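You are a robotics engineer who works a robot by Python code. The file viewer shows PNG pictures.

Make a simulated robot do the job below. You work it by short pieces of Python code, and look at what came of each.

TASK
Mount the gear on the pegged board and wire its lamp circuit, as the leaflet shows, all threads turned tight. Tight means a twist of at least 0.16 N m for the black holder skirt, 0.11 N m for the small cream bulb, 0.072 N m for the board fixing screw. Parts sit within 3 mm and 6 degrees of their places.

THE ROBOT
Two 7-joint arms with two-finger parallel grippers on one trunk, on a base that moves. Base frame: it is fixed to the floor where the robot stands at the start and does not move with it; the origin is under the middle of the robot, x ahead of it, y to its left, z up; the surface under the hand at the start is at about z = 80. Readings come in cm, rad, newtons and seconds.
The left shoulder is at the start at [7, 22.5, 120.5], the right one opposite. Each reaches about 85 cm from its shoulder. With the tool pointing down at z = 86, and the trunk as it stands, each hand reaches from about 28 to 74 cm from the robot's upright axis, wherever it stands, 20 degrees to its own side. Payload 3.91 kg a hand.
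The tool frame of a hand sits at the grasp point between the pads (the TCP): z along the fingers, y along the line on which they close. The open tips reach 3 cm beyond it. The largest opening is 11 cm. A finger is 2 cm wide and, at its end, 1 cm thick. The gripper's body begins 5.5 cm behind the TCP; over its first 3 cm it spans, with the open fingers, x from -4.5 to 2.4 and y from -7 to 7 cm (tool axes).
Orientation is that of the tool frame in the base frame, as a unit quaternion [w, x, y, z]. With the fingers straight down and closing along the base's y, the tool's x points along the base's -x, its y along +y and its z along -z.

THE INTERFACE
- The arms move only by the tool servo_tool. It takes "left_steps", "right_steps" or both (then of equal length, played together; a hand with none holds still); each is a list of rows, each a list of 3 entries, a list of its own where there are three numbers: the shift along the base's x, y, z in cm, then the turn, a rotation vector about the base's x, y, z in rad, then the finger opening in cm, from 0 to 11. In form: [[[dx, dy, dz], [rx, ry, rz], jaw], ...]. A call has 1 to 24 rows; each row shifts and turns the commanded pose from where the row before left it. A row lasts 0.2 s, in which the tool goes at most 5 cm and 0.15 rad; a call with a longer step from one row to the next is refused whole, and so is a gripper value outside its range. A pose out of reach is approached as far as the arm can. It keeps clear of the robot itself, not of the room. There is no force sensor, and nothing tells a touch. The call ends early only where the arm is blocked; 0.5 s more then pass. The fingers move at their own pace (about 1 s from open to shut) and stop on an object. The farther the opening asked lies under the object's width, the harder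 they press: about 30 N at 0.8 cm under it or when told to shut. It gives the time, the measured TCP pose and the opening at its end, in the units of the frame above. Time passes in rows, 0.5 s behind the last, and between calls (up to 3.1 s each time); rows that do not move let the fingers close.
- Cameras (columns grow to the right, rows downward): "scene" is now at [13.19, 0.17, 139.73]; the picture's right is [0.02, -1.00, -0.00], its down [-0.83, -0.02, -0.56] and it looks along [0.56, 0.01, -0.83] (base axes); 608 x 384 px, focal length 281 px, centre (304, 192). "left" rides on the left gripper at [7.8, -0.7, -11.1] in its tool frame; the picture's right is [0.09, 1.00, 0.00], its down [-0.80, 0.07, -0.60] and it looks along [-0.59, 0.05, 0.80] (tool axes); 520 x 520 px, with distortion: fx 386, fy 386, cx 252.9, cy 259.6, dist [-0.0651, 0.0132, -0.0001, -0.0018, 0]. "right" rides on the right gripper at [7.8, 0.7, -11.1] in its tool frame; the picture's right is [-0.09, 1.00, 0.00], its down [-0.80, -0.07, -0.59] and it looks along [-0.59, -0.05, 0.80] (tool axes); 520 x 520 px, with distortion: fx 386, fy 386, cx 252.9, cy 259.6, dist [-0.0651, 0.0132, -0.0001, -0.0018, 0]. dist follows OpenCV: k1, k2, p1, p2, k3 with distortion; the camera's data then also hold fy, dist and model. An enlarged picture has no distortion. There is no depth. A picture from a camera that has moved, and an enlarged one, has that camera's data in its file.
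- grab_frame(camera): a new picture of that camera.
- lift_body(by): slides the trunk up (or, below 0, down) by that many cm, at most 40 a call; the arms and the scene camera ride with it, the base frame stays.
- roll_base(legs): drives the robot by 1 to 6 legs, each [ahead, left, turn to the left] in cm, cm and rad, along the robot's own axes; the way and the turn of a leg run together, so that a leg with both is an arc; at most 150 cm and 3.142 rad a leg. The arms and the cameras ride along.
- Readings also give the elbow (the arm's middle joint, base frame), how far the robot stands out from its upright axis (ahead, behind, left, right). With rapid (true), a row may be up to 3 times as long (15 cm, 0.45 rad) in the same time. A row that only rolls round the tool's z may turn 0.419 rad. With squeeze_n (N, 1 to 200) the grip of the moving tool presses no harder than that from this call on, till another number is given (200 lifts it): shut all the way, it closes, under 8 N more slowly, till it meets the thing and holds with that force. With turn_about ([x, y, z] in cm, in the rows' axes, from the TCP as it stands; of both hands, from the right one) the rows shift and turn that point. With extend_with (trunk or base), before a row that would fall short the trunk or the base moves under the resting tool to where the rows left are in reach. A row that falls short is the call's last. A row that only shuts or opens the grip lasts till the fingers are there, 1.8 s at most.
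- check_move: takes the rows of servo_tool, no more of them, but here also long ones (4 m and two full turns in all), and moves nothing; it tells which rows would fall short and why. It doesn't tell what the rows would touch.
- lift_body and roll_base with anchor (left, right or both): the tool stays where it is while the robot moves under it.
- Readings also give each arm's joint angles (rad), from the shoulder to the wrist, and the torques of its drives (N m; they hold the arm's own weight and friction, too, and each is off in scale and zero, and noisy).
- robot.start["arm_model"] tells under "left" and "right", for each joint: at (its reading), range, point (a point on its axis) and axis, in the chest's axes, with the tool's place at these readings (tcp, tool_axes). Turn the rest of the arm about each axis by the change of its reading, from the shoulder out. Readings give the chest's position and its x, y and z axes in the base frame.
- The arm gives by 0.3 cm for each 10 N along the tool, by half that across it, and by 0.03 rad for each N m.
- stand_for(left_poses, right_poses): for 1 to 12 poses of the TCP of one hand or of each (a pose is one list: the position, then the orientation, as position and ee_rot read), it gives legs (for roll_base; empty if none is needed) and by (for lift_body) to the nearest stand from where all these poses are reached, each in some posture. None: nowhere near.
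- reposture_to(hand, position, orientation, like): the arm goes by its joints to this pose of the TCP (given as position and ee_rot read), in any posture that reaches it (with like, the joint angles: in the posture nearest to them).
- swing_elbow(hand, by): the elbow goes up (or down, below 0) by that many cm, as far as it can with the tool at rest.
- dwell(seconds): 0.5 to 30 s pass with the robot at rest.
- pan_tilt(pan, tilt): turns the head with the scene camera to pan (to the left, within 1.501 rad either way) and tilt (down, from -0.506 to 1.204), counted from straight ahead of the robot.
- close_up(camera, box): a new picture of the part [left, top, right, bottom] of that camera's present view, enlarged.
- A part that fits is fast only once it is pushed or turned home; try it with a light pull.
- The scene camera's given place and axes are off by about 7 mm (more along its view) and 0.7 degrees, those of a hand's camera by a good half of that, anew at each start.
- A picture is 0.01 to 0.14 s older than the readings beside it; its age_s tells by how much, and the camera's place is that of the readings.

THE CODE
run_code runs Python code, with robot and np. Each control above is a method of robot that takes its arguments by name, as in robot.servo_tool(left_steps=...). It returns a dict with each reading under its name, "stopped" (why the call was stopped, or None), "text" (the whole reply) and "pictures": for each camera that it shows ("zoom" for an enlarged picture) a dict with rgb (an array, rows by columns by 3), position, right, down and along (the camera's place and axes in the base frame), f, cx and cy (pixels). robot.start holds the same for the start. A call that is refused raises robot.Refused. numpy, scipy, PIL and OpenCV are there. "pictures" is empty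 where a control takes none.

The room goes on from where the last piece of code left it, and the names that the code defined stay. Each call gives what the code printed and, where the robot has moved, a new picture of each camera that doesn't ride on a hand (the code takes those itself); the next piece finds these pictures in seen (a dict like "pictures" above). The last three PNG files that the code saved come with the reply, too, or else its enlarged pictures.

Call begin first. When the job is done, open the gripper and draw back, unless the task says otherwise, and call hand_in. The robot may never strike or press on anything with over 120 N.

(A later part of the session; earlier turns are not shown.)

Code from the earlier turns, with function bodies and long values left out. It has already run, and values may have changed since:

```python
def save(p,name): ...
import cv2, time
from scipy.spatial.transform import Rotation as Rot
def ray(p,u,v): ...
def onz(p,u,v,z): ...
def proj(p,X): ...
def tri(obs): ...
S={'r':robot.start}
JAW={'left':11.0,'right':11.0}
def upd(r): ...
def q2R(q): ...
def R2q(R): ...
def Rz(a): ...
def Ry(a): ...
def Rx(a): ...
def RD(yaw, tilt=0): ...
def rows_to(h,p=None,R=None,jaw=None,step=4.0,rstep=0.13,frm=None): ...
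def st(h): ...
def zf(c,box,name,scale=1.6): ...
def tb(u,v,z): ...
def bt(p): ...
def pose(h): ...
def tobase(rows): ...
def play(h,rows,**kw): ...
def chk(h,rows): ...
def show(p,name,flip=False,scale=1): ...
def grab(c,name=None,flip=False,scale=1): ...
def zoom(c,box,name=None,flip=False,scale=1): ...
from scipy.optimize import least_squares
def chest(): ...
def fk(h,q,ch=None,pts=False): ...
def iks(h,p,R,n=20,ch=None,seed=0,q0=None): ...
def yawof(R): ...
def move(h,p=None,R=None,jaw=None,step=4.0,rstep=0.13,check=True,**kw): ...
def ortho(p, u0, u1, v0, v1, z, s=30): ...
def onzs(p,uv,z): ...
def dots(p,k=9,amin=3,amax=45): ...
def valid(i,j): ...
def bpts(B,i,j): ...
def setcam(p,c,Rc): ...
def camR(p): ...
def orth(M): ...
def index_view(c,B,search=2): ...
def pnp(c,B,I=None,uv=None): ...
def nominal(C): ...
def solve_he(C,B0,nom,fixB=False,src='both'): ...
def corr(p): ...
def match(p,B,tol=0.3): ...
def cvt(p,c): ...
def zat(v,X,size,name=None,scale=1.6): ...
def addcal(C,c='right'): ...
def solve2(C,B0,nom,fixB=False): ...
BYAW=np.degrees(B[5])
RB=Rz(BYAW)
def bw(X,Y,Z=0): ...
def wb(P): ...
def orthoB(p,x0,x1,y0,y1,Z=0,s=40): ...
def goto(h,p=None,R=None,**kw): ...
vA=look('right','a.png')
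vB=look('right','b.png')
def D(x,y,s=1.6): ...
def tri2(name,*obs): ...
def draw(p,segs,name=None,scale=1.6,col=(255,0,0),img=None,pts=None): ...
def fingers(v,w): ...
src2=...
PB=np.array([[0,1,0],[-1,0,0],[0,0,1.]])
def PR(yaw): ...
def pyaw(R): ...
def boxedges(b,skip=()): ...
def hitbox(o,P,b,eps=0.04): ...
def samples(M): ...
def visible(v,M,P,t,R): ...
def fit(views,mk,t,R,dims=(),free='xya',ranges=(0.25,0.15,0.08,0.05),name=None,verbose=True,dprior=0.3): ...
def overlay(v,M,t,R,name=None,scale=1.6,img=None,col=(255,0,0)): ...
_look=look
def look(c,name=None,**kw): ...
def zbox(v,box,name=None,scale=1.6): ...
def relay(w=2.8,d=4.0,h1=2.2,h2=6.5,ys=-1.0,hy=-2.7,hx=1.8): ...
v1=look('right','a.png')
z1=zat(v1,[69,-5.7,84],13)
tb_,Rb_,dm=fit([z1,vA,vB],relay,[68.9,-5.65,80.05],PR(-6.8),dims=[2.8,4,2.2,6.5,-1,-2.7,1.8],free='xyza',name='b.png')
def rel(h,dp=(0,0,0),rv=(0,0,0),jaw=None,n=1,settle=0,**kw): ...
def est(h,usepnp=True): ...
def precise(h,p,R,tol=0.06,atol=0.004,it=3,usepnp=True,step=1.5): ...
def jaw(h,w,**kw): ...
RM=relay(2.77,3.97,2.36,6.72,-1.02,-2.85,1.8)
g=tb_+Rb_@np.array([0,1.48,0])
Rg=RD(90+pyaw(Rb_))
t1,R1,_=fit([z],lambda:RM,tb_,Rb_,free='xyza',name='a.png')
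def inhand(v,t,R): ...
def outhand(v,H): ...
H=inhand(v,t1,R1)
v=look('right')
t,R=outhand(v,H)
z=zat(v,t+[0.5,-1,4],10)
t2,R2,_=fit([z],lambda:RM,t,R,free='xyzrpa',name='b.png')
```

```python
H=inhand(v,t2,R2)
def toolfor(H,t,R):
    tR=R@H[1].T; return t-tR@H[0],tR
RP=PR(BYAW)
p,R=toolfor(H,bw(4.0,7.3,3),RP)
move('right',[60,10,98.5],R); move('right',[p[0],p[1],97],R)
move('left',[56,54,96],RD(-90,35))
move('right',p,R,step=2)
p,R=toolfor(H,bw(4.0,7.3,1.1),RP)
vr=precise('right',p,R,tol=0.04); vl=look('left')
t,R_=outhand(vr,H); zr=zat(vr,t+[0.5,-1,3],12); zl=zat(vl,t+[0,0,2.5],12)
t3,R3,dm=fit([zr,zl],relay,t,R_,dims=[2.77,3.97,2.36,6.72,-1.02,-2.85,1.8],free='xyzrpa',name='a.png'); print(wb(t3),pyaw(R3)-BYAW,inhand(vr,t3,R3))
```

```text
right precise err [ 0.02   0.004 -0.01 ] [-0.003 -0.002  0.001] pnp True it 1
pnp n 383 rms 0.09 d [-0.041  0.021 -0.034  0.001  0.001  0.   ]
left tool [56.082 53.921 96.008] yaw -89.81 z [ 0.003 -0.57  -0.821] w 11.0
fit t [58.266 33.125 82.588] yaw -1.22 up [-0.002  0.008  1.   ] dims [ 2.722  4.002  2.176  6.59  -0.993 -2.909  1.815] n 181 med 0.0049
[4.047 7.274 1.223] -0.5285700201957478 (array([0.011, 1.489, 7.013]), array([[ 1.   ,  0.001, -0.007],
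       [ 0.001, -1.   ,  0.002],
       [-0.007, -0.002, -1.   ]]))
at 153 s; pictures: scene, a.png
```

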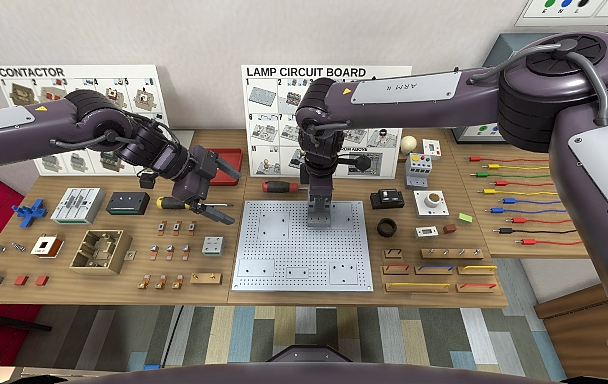

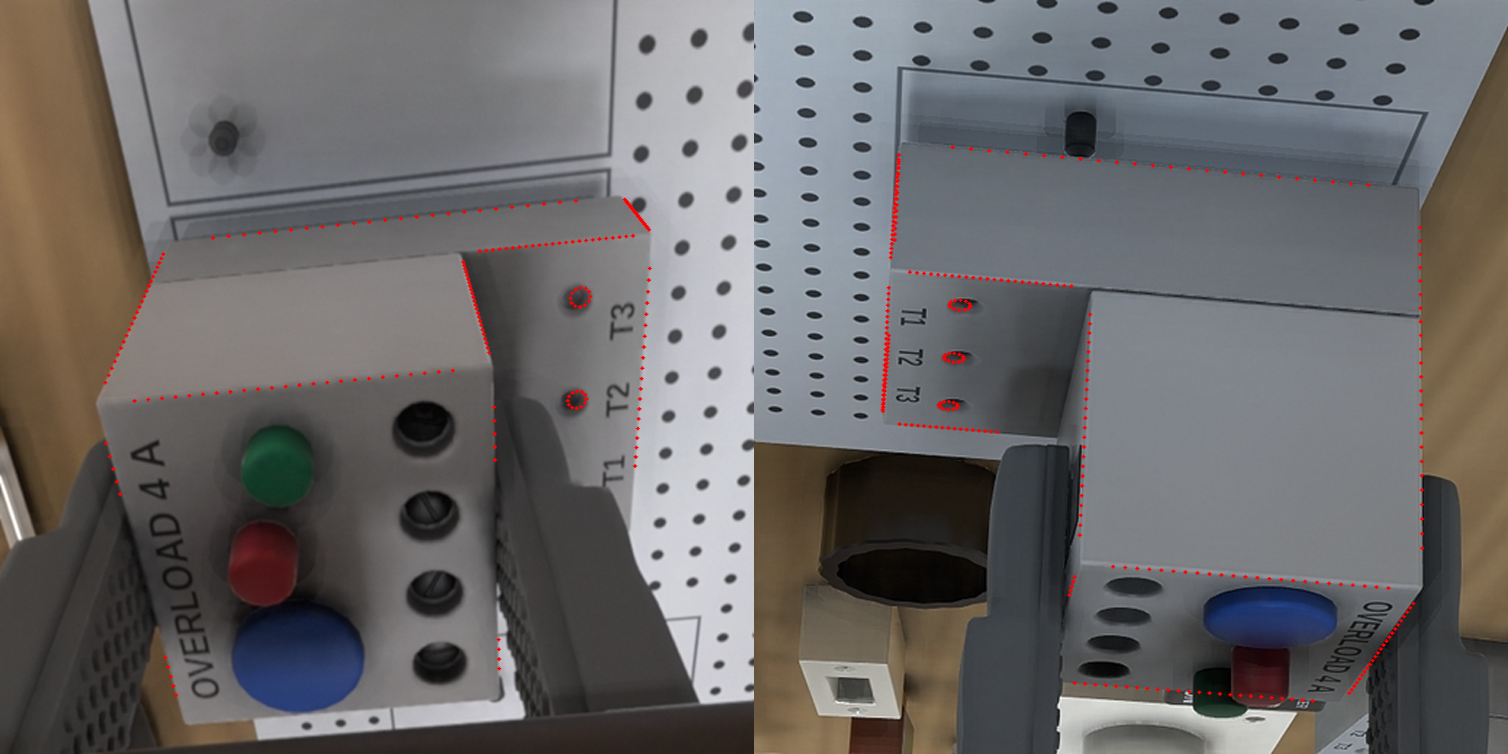

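```python
RM=relay(2.74,4.0,2.19,6.6,-1.0,-2.88,1.8)
H=inhand(vr,t3,R3)
def bdir(dX,dY,dZ=0): return RB@np.array([dY,-dX,dZ],float)
def lower(h,H,steps,stop_lag=None):
    v=est(h); z0=wb(outhand(v,H)[0])[2]; c=0
    for dz in steps:
        r=rel(h,[0,0,-dz],n=max(1,int(np.ceil(abs(dz)/0.25))),settle=1); c+=dz
        v=est(h); t,R=outhand(v,H); b=wb(t); lag=b[2]-(z0-c)
        print('cmd',round(z0-c,2),'at',b,'yaw',round(pyaw(R)-BYAW,2),'up',R[:2,2],'lag',round(lag,2),'pnp',v['pnp'],'w',r[h+'_grip_width'],'tq',r[h+'_joint torques'][:4])
        if r['stopped'] or (stop_lag and lag>stop_lag): break
    return v
rel('right',bdir(-0.03,0.02),[0,0,0.005],settle=1)
vr=lower('right',H,[0.4,0.3,0.3,0.25,0.25,0.2],stop_lag=0.45)
vl=look('left'); t,R_=outhand(vr,H); zr=zat(vr,t+[0.5,-1,3],12); zl=zat(vl,t+[0,0,2.5],12)
t3,R3,dm=fit([zr,zl],lambda:RM,t,R_,free='xyzrpa',name='a.png'); print(wb(t3),pyaw(R3)-BYAW,inhand(vr,t3,R3))
```

```text
cmd 0.82 at [4.148 7.252 0.802] yaw 0.01 up [-0.002  0.009] lag -0.01 pnp True w 4.99 tq [18.51, 1.22, 6.78, 0.05]
cmd 0.52 at [4.098 7.243 0.538] yaw -0.06 up [-0.002  0.007] lag 0.02 pnp True w 4.99 tq [17.99, 0.52, 6.27, -0.16]
cmd 0.22 at [4.072 7.268 0.219] yaw -0.08 up [-0.003  0.009] lag 0.0 pnp True w 4.99 tq [18.14, 1.03, 6.16, 0.5]
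cmd -0.03 at [4.071 7.269 0.017] yaw -0.07 up [-0.006  0.006] lag 0.05 pnp True w 4.99 tq [17.25, 1.11, 5.71, 0.47]
cmd -0.28 at [ 4.048  7.312 -0.042] yaw -0.08 up [-0.004  0.006] lag 0.24 pnp True w 4.99 tq [14.91, 0.92, 5.15, 0.66]
cmd -0.48 at [ 4.047  7.313 -0.043] yaw -0.08 up [-0.004  0.005] lag 0.44 pnp True w 4.99 tq [13.75, 0.38, 3.38, 0.38]
pnp n 372 rms 0.09 d [-0.077  0.004 -0.144 -0.    -0.001  0.001]
left tool [56.016 53.949 96.033] yaw -89.8 z [ 0.004 -0.57  -0.821] w 11.0
fit t [58.243 33.1   81.272] yaw -0.7 up [0.008 0.014 1.   ] dims [] n 151 med 0.0083
[ 4.073  7.251 -0.093] -0.01056394790679327 (array([0.037, 1.552, 7.063]), array([[ 1.   ,  0.   , -0.017],
       [-0.   , -1.   , -0.01 ],
       [-0.017,  0.01 , -1.   ]]))
at 157 s; pictures: scene, a.png
```

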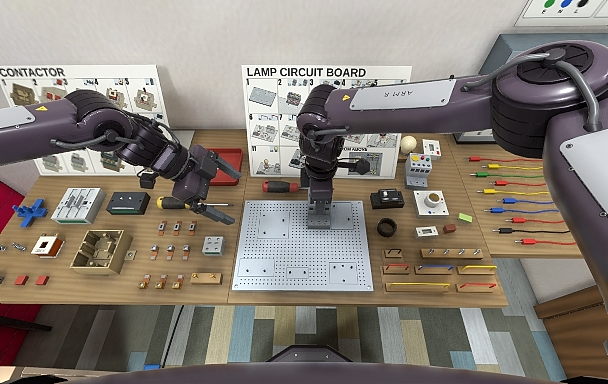

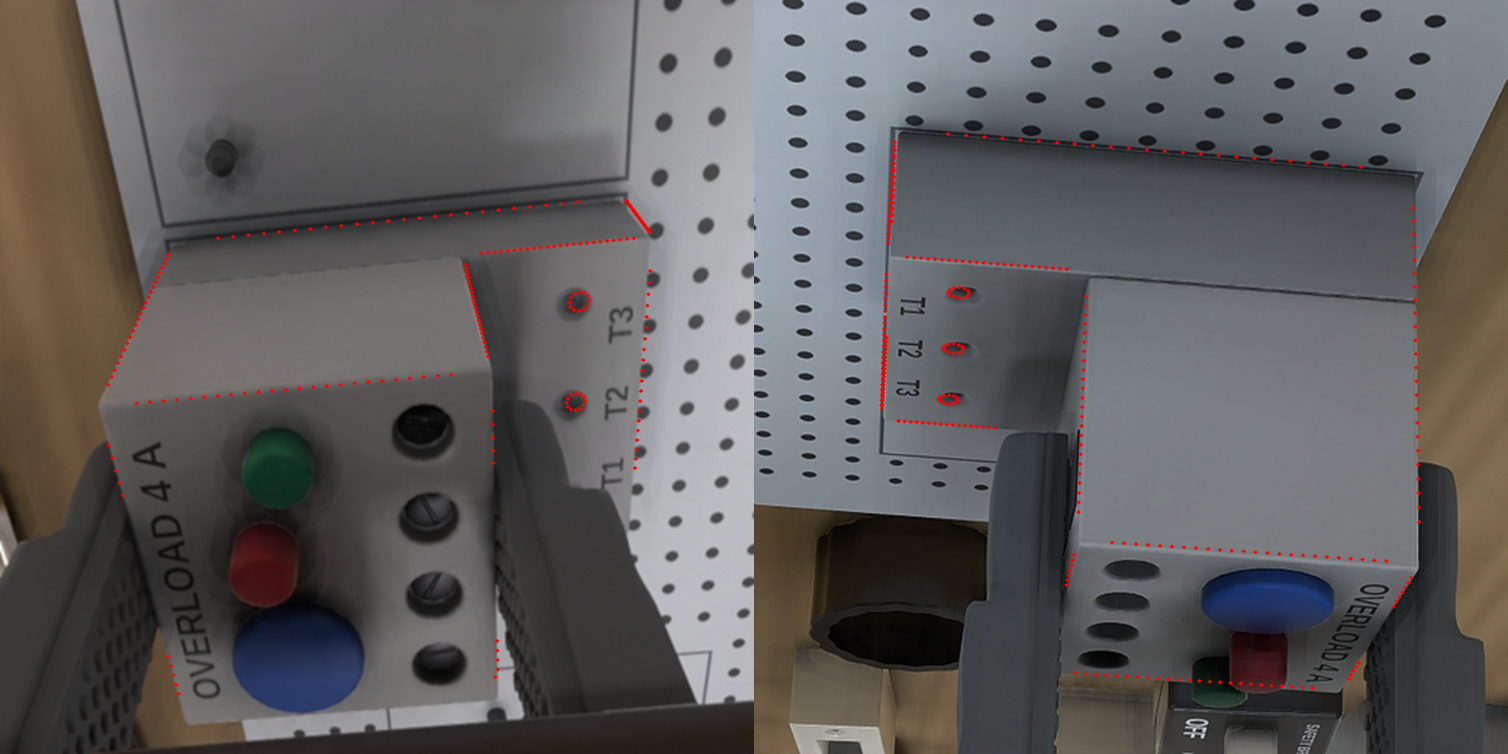

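```python
vr=lower('right',H,[-0.44,-0.1,-0.1])
vr=lower('right',H,[0.3,0.4,-0.5])
```

```text
cmd 0.4 at [ 4.048  7.313 -0.042] yaw -0.08 up [-0.004  0.005] lag -0.44 pnp True w 4.99 tq [17.33, 1.42, 5.43, 0.43]
cmd 0.5 at [ 4.048  7.314 -0.04 ] yaw -0.08 up [-0.004  0.006] lag -0.54 pnp True w 4.99 tq [18.34, 1.79, 5.89, 0.75]
cmd 0.6 at [ 4.048  7.313 -0.042] yaw -0.08 up [-0.004  0.005] lag -0.64 pnp True w 4.99 tq [19.15, 1.77, 6.28, 0.98]
cmd -0.34 at [ 4.048  7.313 -0.042] yaw -0.08 up [-0.004  0.006] lag 0.3 pnp True w 4.99 tq [15.54, 0.79, 5.65, 0.63]
cmd -0.74 at [ 4.048  7.314 -0.041] yaw -0.08 up [-0.004  0.006] lag 0.7 pnp True w 4.99 tq [13.75, 0.79, 3.6, 1.0]
cmd -0.24 at [ 4.048  7.313 -0.042] yaw -0.07 up [-0.004  0.006] lag 0.2 pnp True w 4.99 tq [17.02, 1.59, 5.36, 0.82]
at 161 s; pictures: scene
```

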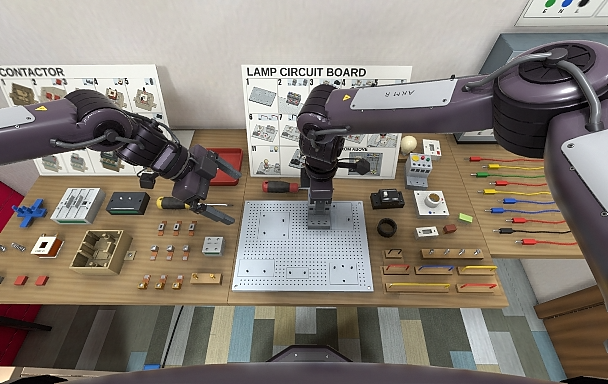

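```python
jaw('right',7.5); rel('right',[0,0,9],n=4)
move('right',[62,10,98],RD(85)); move('right',[71.5,-0.5,97],RD(82)); upd(robot.dwell(seconds=0.5))
v1=look('right','a.png'); z1=zat(v1,[73,4.5,84],16)
ty,Ry_,_=fit([z1,vA,vB],lambda:RM,[70.9,4.75,80.0],PR(-7.7),free='xyza',name='b.png')
```

```text
width 7.47
right tool [71.541 -0.453 96.918] yaw 82.09 z [-0.001  0.001 -1.   ] w 7.47
fit t [71.014  4.829 79.937] yaw -7.85 up [0. 0. 1.] dims [] n 265 med 0.0261
at 169 s; pictures: scene, a.png, b.png
```

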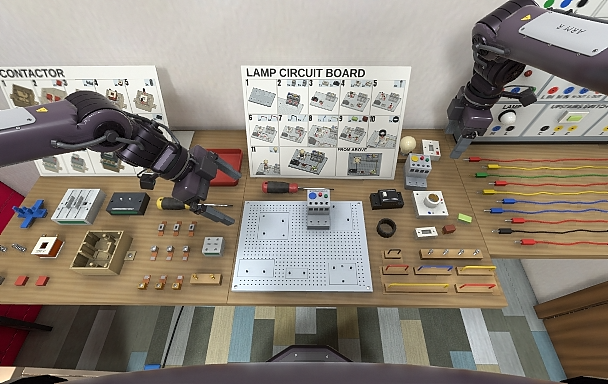

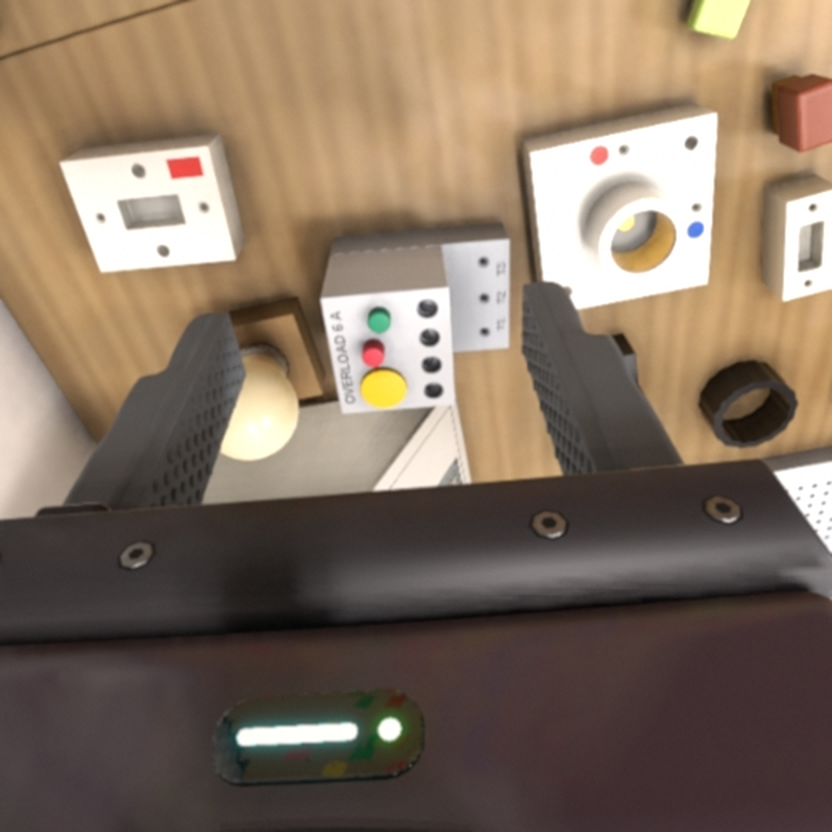

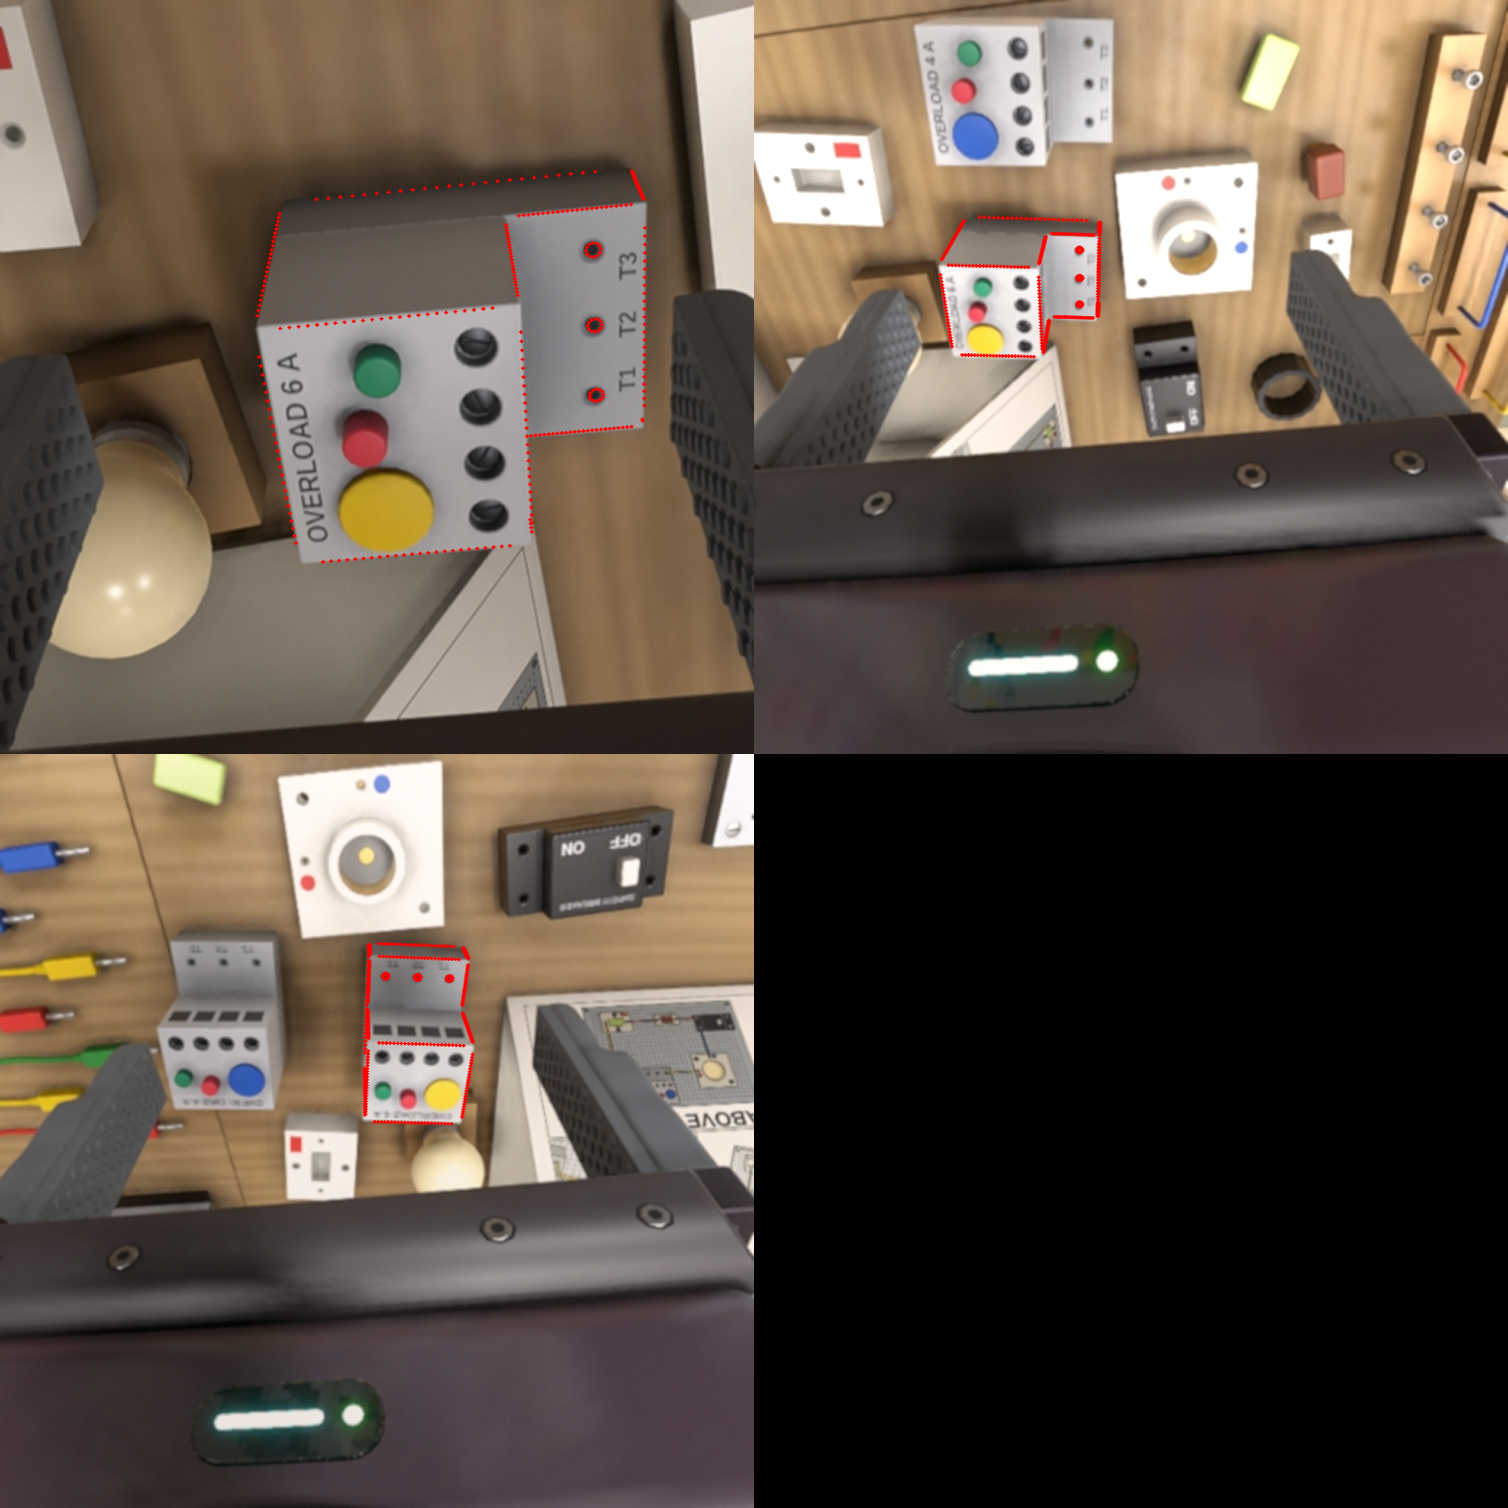

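```python
Xb=tri2('bulb',(v1,(246,406)),(vB,(494,461)))
print('r',40/1.6/386*((Xb-vB['position'])@vB['along']))
Xl=tri2('leaflet corner',(v1,(449,404)),(vB,(560,267)),(vA,(333,380)))
scn=cvt(seen['scene'],'scene'); o,d=ray(scn,404,65); print('top corner',o+d*(Xl[1]-o[1])/d[1])
print('bulb in relay coords',Ry_.T@(Xb-ty))
```

```text
bulb [79.77  6.29 85.46] [[-0.3, 0.5], [-0.3, -0.4]]
r 2.29096456986889
leaflet corner [70.65 10.84 81.03] [[2.7, -7.6], [2.7, 3.9], [-0.3, 3.2]]
top corner [ 86.373  10.835 108.126]
bulb in relay coords [-2.644  8.475  5.527]
at 169 s; pictures: none, as the robot has not moved
```

```python
g=ty+Ry_@np.array([0.4,1.5,0]); Rg=RD(90+pyaw(Ry_))
move('right',[g[0],g[1],91.5],Rg,step=2,jaw=6.5); precise('right',[g[0],g[1],90.5],Rg,it=2)
v=precise('right',[g[0],g[1],86.9],Rg,it=1); show(v,'a.png',scale=1.6)
jaw('right',0)
v=look('right'); z=zat(v,ty+[0.5,-1,4],10)
t1,R1,_=fit([z],lambda:RM,ty,Ry_,free='xyza'); H=inhand(v,t1,R1); print(H)
rel('right',[0,0,2],n=3); rel('right',[-1.5,0,9],n=4,settle=1)
v=look('right'); t,R=outhand(v,H); z=zat(v,t+[0.5,-1,4],10)
t2,R2,_=fit([z],lambda:RM,t,R,free='xyza',name='b.png'); print(inhand(v,t2,R2))
```

```text
right precise err [-0.006  0.123 -0.026] [ 0.004 -0.003  0.002] pnp False it 2
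right precise err [ 0.03  -0.016  0.075] [-0.004  0.005 -0.007] pnp False it 1
width 4.99
right tool [72.435  4.167 86.829] yaw 82.58 z [-0.     0.003 -1.   ] w 4.99
fit t [71.003  4.752 79.921] yaw -8.11 up [0. 0. 1.] dims [] n 63 med 0.004
(array([-0.378,  1.492,  6.91 ]), array([[ 1.   ,  0.012, -0.003],
       [ 0.012, -1.   ,  0.001],
       [-0.003, -0.001, -1.   ]]))
pnp n 53 rms 0.08 d [-0.004  0.056  0.033  0.001 -0.    -0.   ]
right tool [70.921  4.291 97.847] yaw 82.62 z [-0.001  0.004 -1.   ] w 4.99
fit t [69.492  4.897 90.934] yaw -8.18 up [ 0.    -0.002  1.   ] dims [] n 62 med 0.0028
(array([-0.388,  1.487,  6.916]), array([[ 1.   ,  0.014, -0.003],
       [ 0.014, -1.   ,  0.001],
       [-0.003, -0.001, -1.   ]]))
at 179 s; pictures: scene, a.png, b.png
```

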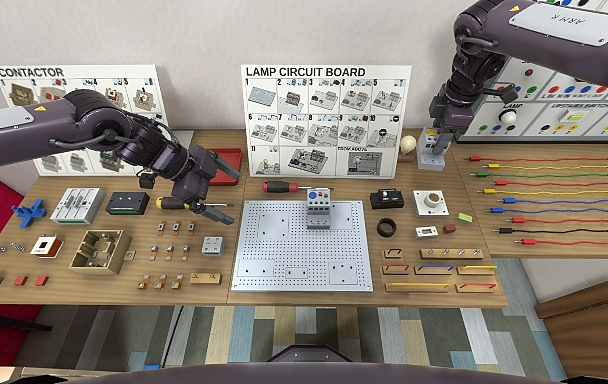

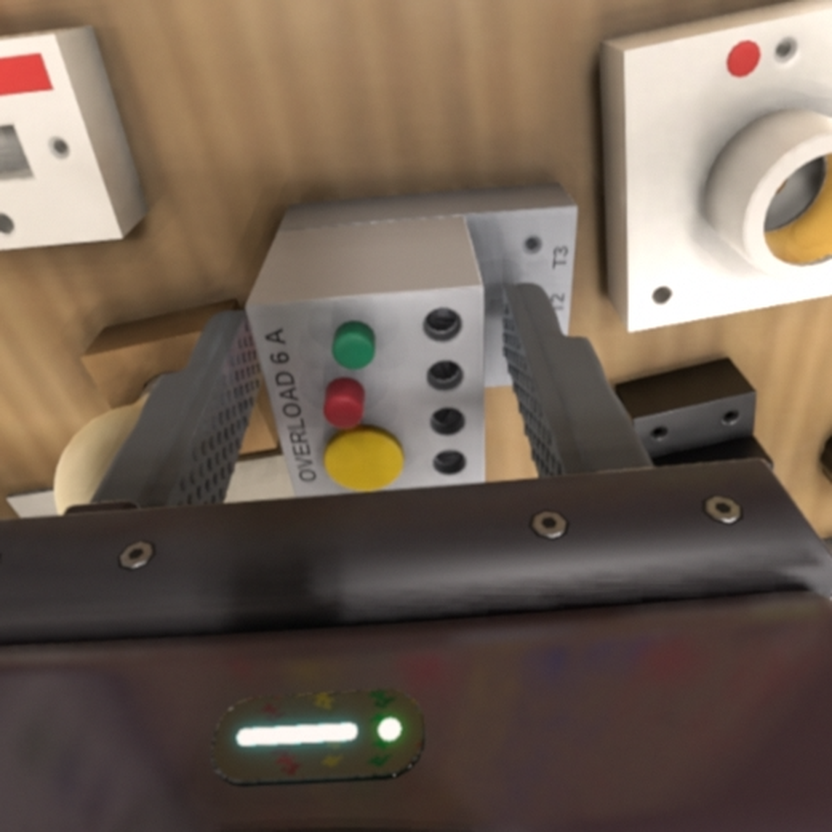

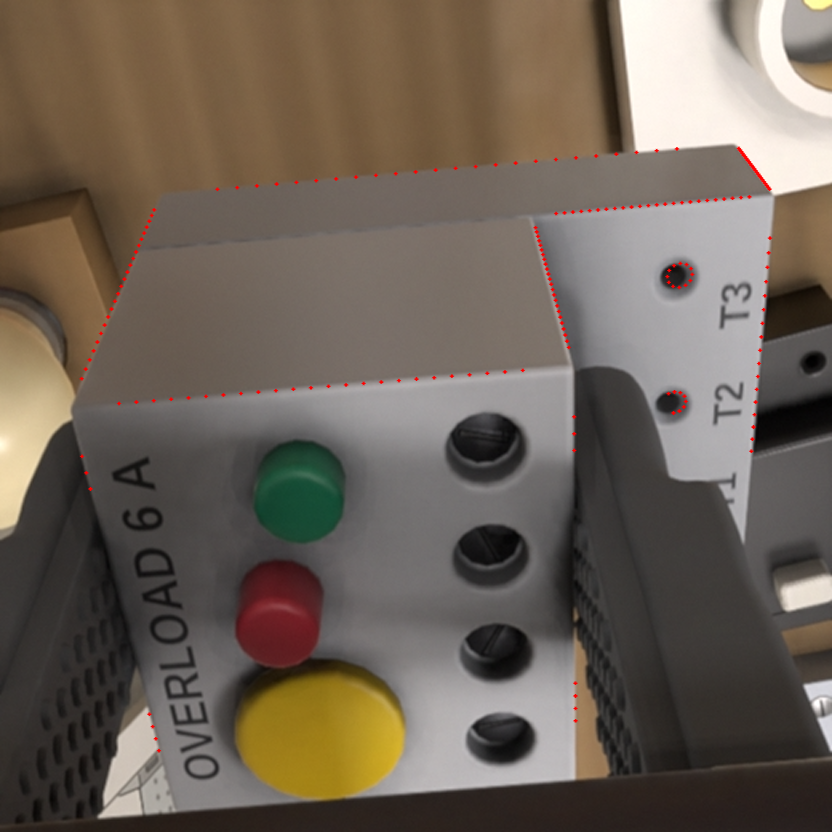

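```python
H=inhand(v,t2,R2); H=(H[0],orth(H[1]*0.3+0.7*np.diag([1,-1,-1.])))
p,R=toolfor(H,bw(11.5,7.3,3),RP)
move('right',[62,8,98.5],R); move('right',[p[0],p[1],98],R); move('right',p,R,step=2)
p,R=toolfor(H,bw(10.8,7.3,1.2),RP); precise('right',p,R,it=1)
p,R=toolfor(H,bw(10.0,7.3,1.1),RP); vr=precise('right',p,R,tol=0.03)
t,R_=outhand(vr,H); zr=zat(vr,t+[0.5,-1,3],12); 
t3,R3,dm=fit([zr],lambda:RM,t,R_,free='xyza',name='a.png'); print(wb(t3),pyaw(R3)-BYAW,inhand(vr,t3,R3))
```

```text
right precise err [-0.027 -0.041 -0.101] [-0.001  0.     0.005] pnp True it 1
right precise err [-0.034  0.007 -0.058] [ 0.001 -0.001  0.005] pnp True it 3
fit t [58.243 27.176 82.518] yaw -1.42 up [0.001 0.001 1.   ] dims [] n 60 med 0.003
[9.996 7.323 1.154] -0.7284671855521051 (array([-0.396,  1.491,  6.922]), array([[ 1.   ,  0.012, -0.001],
       [ 0.012, -1.   ,  0.   ],
       [-0.001, -0.   , -1.   ]]))
at 186 s; pictures: scene, a.png
```

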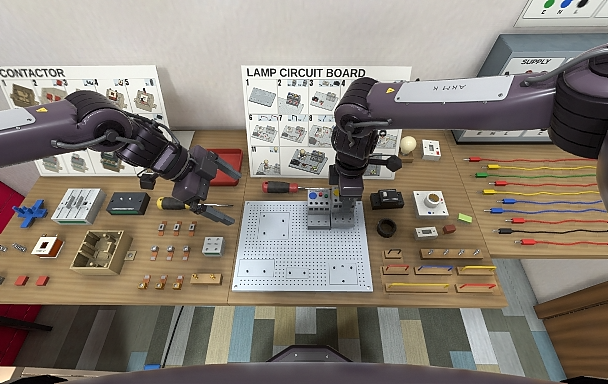

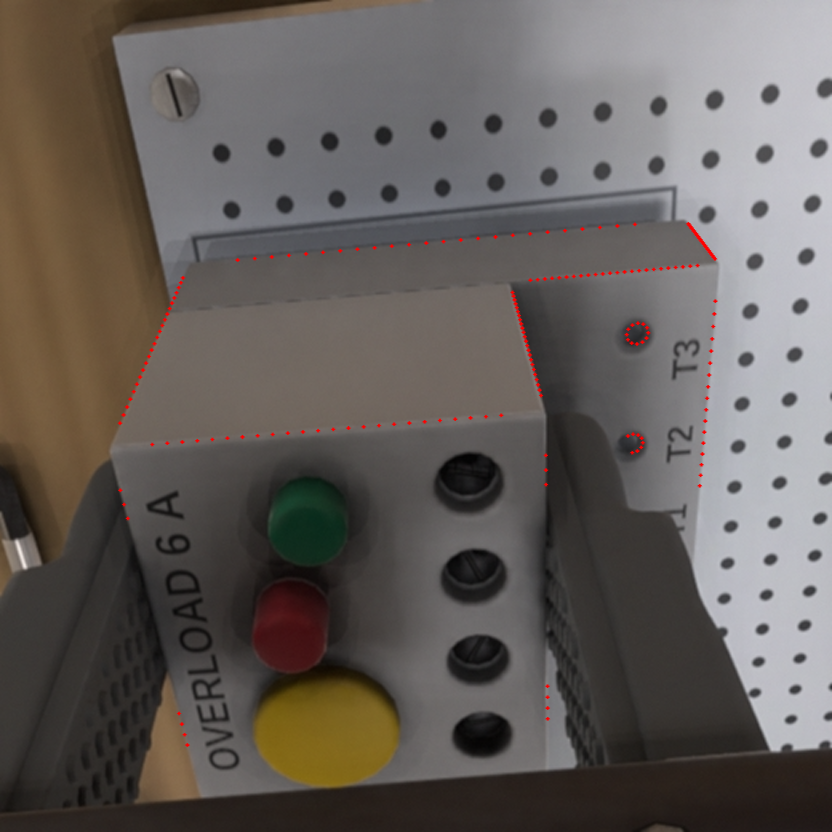

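```python
rel('right',[0,0,0],[0,0,0.006],settle=1)
vr=lower('right',H,[0.4,0.3,0.3,0.25,0.25,0.25],stop_lag=0.45)
t,R_=outhand(vr,H); zr=zat(vr,t+[0.5,-1,3],12,'a.png')
```

```text
cmd 0.69 at [10.079  7.248  0.817] yaw 0.23 up [0.002 0.002] lag 0.12 pnp True w 4.99 tq [18.03, 1.15, 6.86, 0.49]
cmd 0.39 at [10.049  7.221  0.489] yaw 0.24 up [ 0.001 -0.   ] lag 0.09 pnp True w 4.99 tq [17.28, 1.56, 6.62, 0.85]
cmd 0.09 at [10.016  7.276  0.149] yaw 0.29 up [-0.002  0.001] lag 0.05 pnp True w 4.99 tq [16.9, 1.33, 6.45, 1.31]
cmd -0.16 at [10.017  7.273 -0.011] yaw 0.33 up [-0.003 -0.002] lag 0.14 pnp True w 4.99 tq [16.51, 1.66, 5.66, 0.65]
cmd -0.41 at [10.007  7.305 -0.111] yaw 0.21 up [-0.001 -0.001] lag 0.29 pnp True w 4.99 tq [15.53, 1.8, 4.85, 0.95]
cmd -0.66 at [10.007  7.305 -0.112] yaw 0.21 up [-0.001 -0.001] lag 0.54 pnp True w 4.99 tq [13.25, 0.98, 3.85, 0.85]
at 191 s; pictures: scene, a.png
```

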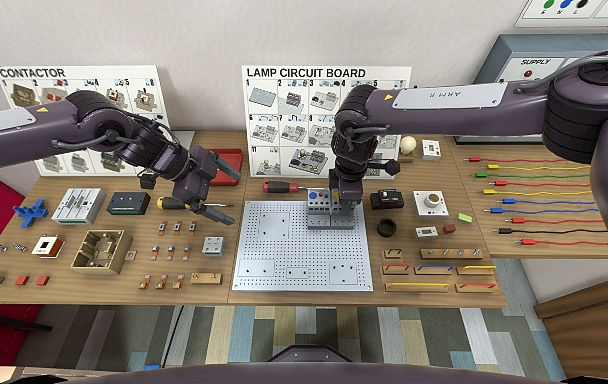

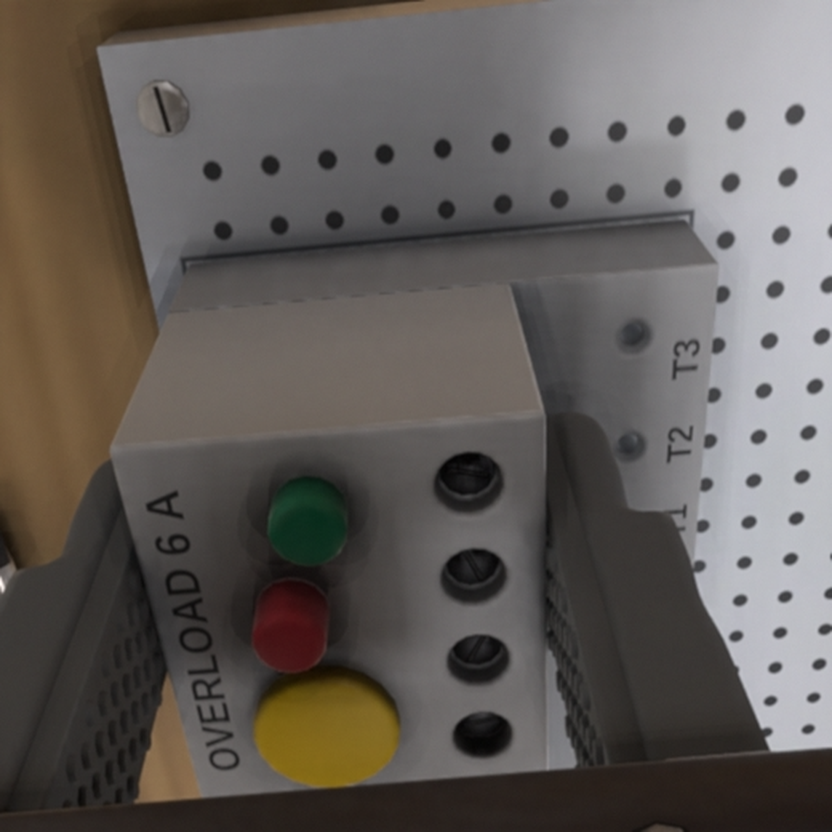

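```python
vr=lower('right',H,[-0.7,0.2])
jaw('right',7.0); rel('right',[0,0,9],n=4)
move('right',[57,14,95],RD(90)); move('right',[58,8,93],RD(90),jaw=11); upd(robot.dwell(seconds=0.5))
vC=look('right','a.png'); zk1=zat(vC,[63.3,14,82],12)
move('right',[52,2,93],RD(90)); upd(robot.dwell(seconds=0.5))
vE=look('right','b.png'); zf1=zat(vE,[51,4,82],9)
move('right',[53,9,95],RD(0)); upd(robot.dwell(seconds=0.5))
vD=look('right','c.png'); zk2=zat(vD,[63.3,14,82],12); zf2=zat(vD,[51,4,82],9)
```

```text
cmd 0.59 at [10.007  7.305 -0.111] yaw 0.21 up [-0.002 -0.001] lag -0.7 pnp True w 4.99 tq [18.75, 2.08, 6.46, 0.83]
cmd 0.39 at [10.007  7.304 -0.111] yaw 0.2 up [-0.002 -0.001] lag -0.5 pnp True w 4.99 tq [17.42, 1.6, 5.85, 0.66]
width 6.98
right tool [58.154  8.004 93.035] yaw 89.79 z [ 0.  0. -1.] w 10.96
right tool [51.973  2.174 93.075] yaw 89.75 z [-0.     0.001 -1.   ] w 10.96
pnp n 49 rms 0.1 d [ 0.074 -0.033 -0.039 -0.    -0.    -0.001]
right tool [53.06   9.137 94.97 ] yaw 0.36 z [-0.009 -0.    -1.   ] w 10.96
at 204 s; pictures: scene, a.png, b.png, c.png
```

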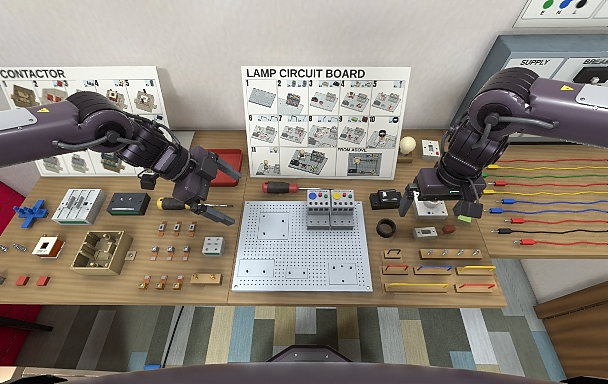

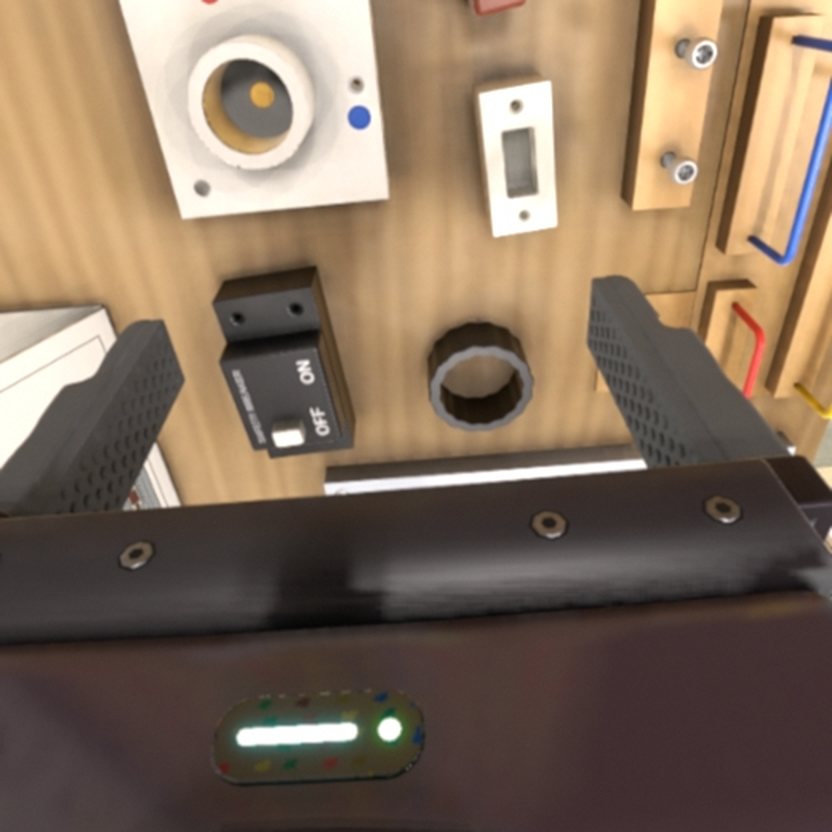

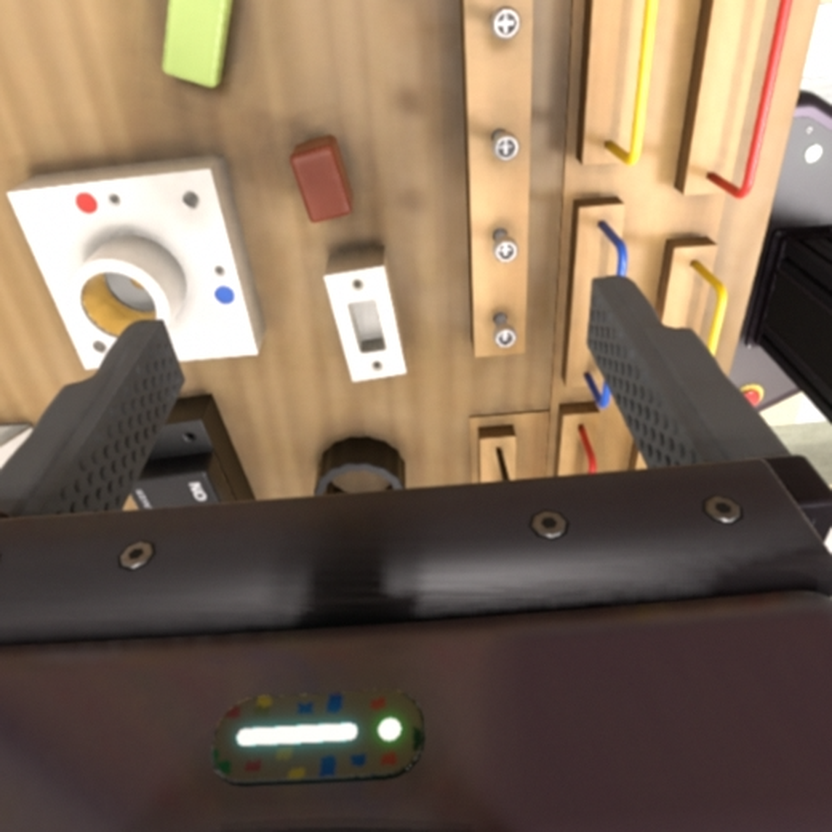

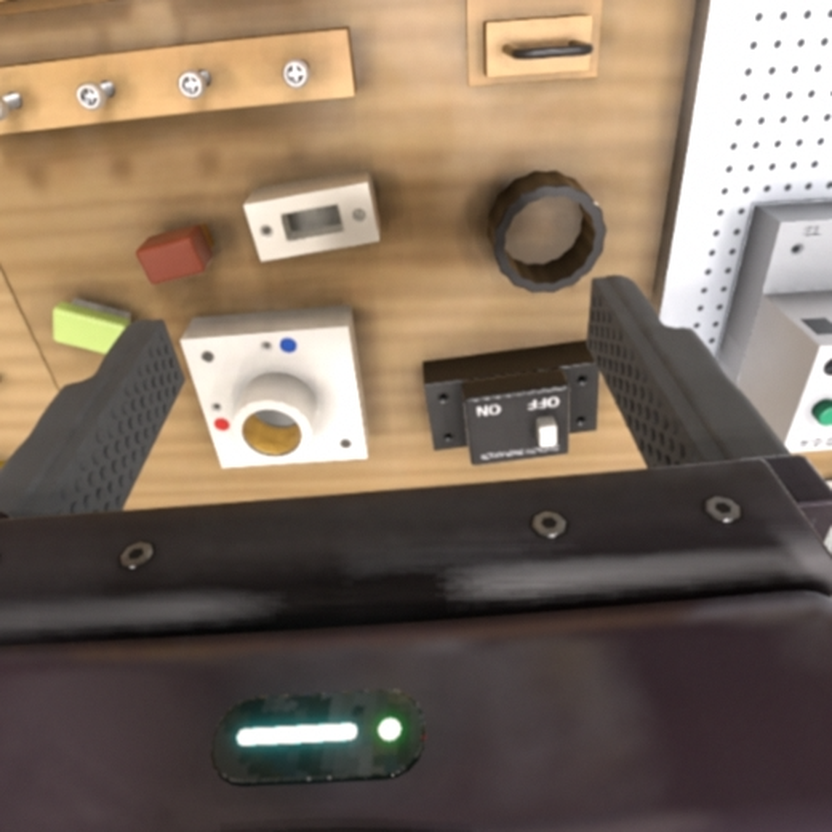

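```python
a=tri2('f1',(vE,(358,284)),(vD,(266,230)),(vC,(516,106))); b=tri2('f2',(vE,(377,366)),(vD,(359,214)),(vC,(524,216)))
tri2('kR1',(vC,(296,309)),(vD,(442,398))); tri2('kR2',(vC,(237,319)),(vD,(448,437)))
tri2('ktop',(vC,(318,345)),(vD,(465,399))); tri2('ktopL',(vC,(338,440)),(vD,(568,388))); tri2('ksw',(vC,(289,436)),(vD,(547,436)))
def blk(w,d,h,holes=(),slot=None,extra=()):
    b=[-w,w,-d,d,0,h]; E=boxedges(b)
    if slot: E+=boxedges([-slot[0],slot[0],-slot[1],slot[1],h,h],'bv')
    return dict(boxes=[b]+list(extra),edges=E,circles=[((x,y,h),r) for x,y,r in holes])
def fuseh(w=2.5,d=1.2,h=2.2,hx=1.9,sx=1.1,sy=0.55): return blk(w,d,h,[(-hx,0,.2),(hx,0,.2)],(sx,sy))
yaw0=np.degrees(np.arctan2(-(b-a)[0],(b-a)[1]))
tf,Rf,dmf=fit([zf1,zf2,vC],fuseh,np.r_[((a+b)/2)[:2],79.97],PR(yaw0),dims=[2.5,1.2,2.2,1.9,1.1,.55],free='xya',name='a.png')
def brk(w=4.15,d=2.05,h=2.2,w2=2.4,h2=3.6,hx=3.3,hy=1.2):
    b1=[-w,w,-d,d,0,h]; b2=[-w2,w2,-d,d,0,h2]
    E=boxedges(b1,'t')+boxedges(b2,'bv')+[((x,-d,h),(x,d,h)) for x in(-w,w)]+[((s*w,y,h),(s*w2,y,h)) for s in(-1,1) for y in(-d,d)]
    return dict(boxes=[b1,b2],edges=E,circles=[((x,y,h),.2) for x in(-hx,hx) for y in(-hy,hy)])
tk,Rk,dmk=fit([zk1,zk2,vB],brk,[63.0,14.2,79.97],PR(-4),dims=[4.15,2.05,2.2,2.4,3.6,3.3,1.2],free='xya',name='b.png',ranges=(.4,.25,.15,.08,.05))
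```

```text
f1 [53.24  4.32 82.09] [[-0.4, -0.1], [-0.3, -0.3], [0.0, 0.5]]
f2 [52.96  8.12 82.11] [[-0.1, -0.3], [-0.3, -0.2], [-0.1, 0.7]]
kR1 [62.01 10.9  82.24] [[-0.3, 0.4], [-0.3, -0.3]]
kR2 [64.46 11.09 82.17] [[-0.1, 0.1], [-0.1, -0.1]]
ktop [61.18 11.87 83.62] [[-0.6, 0.9], [-0.6, -0.7]]
ktopL [61.13 16.56 83.6 ] [[0.1, -0.2], [0.1, 0.2]]
ksw [62.96 15.47 84.53] [[-0.4, 0.7], [-0.5, -0.6]]
fit t [53.12  6.22 79.97] yaw 4.38 up [0. 0. 1.] dims [2.472 1.186 2.185 1.896 1.179 0.565] n 211 med 0.0066
fit t [62.984 14.209 79.97 ] yaw 0.22 up [0. 0. 1.] dims [4.077 2.184 2.284 2.326 3.848 3.229 1.395] n 199 med 0.011
at 204 s; pictures: a.png, b.png
```

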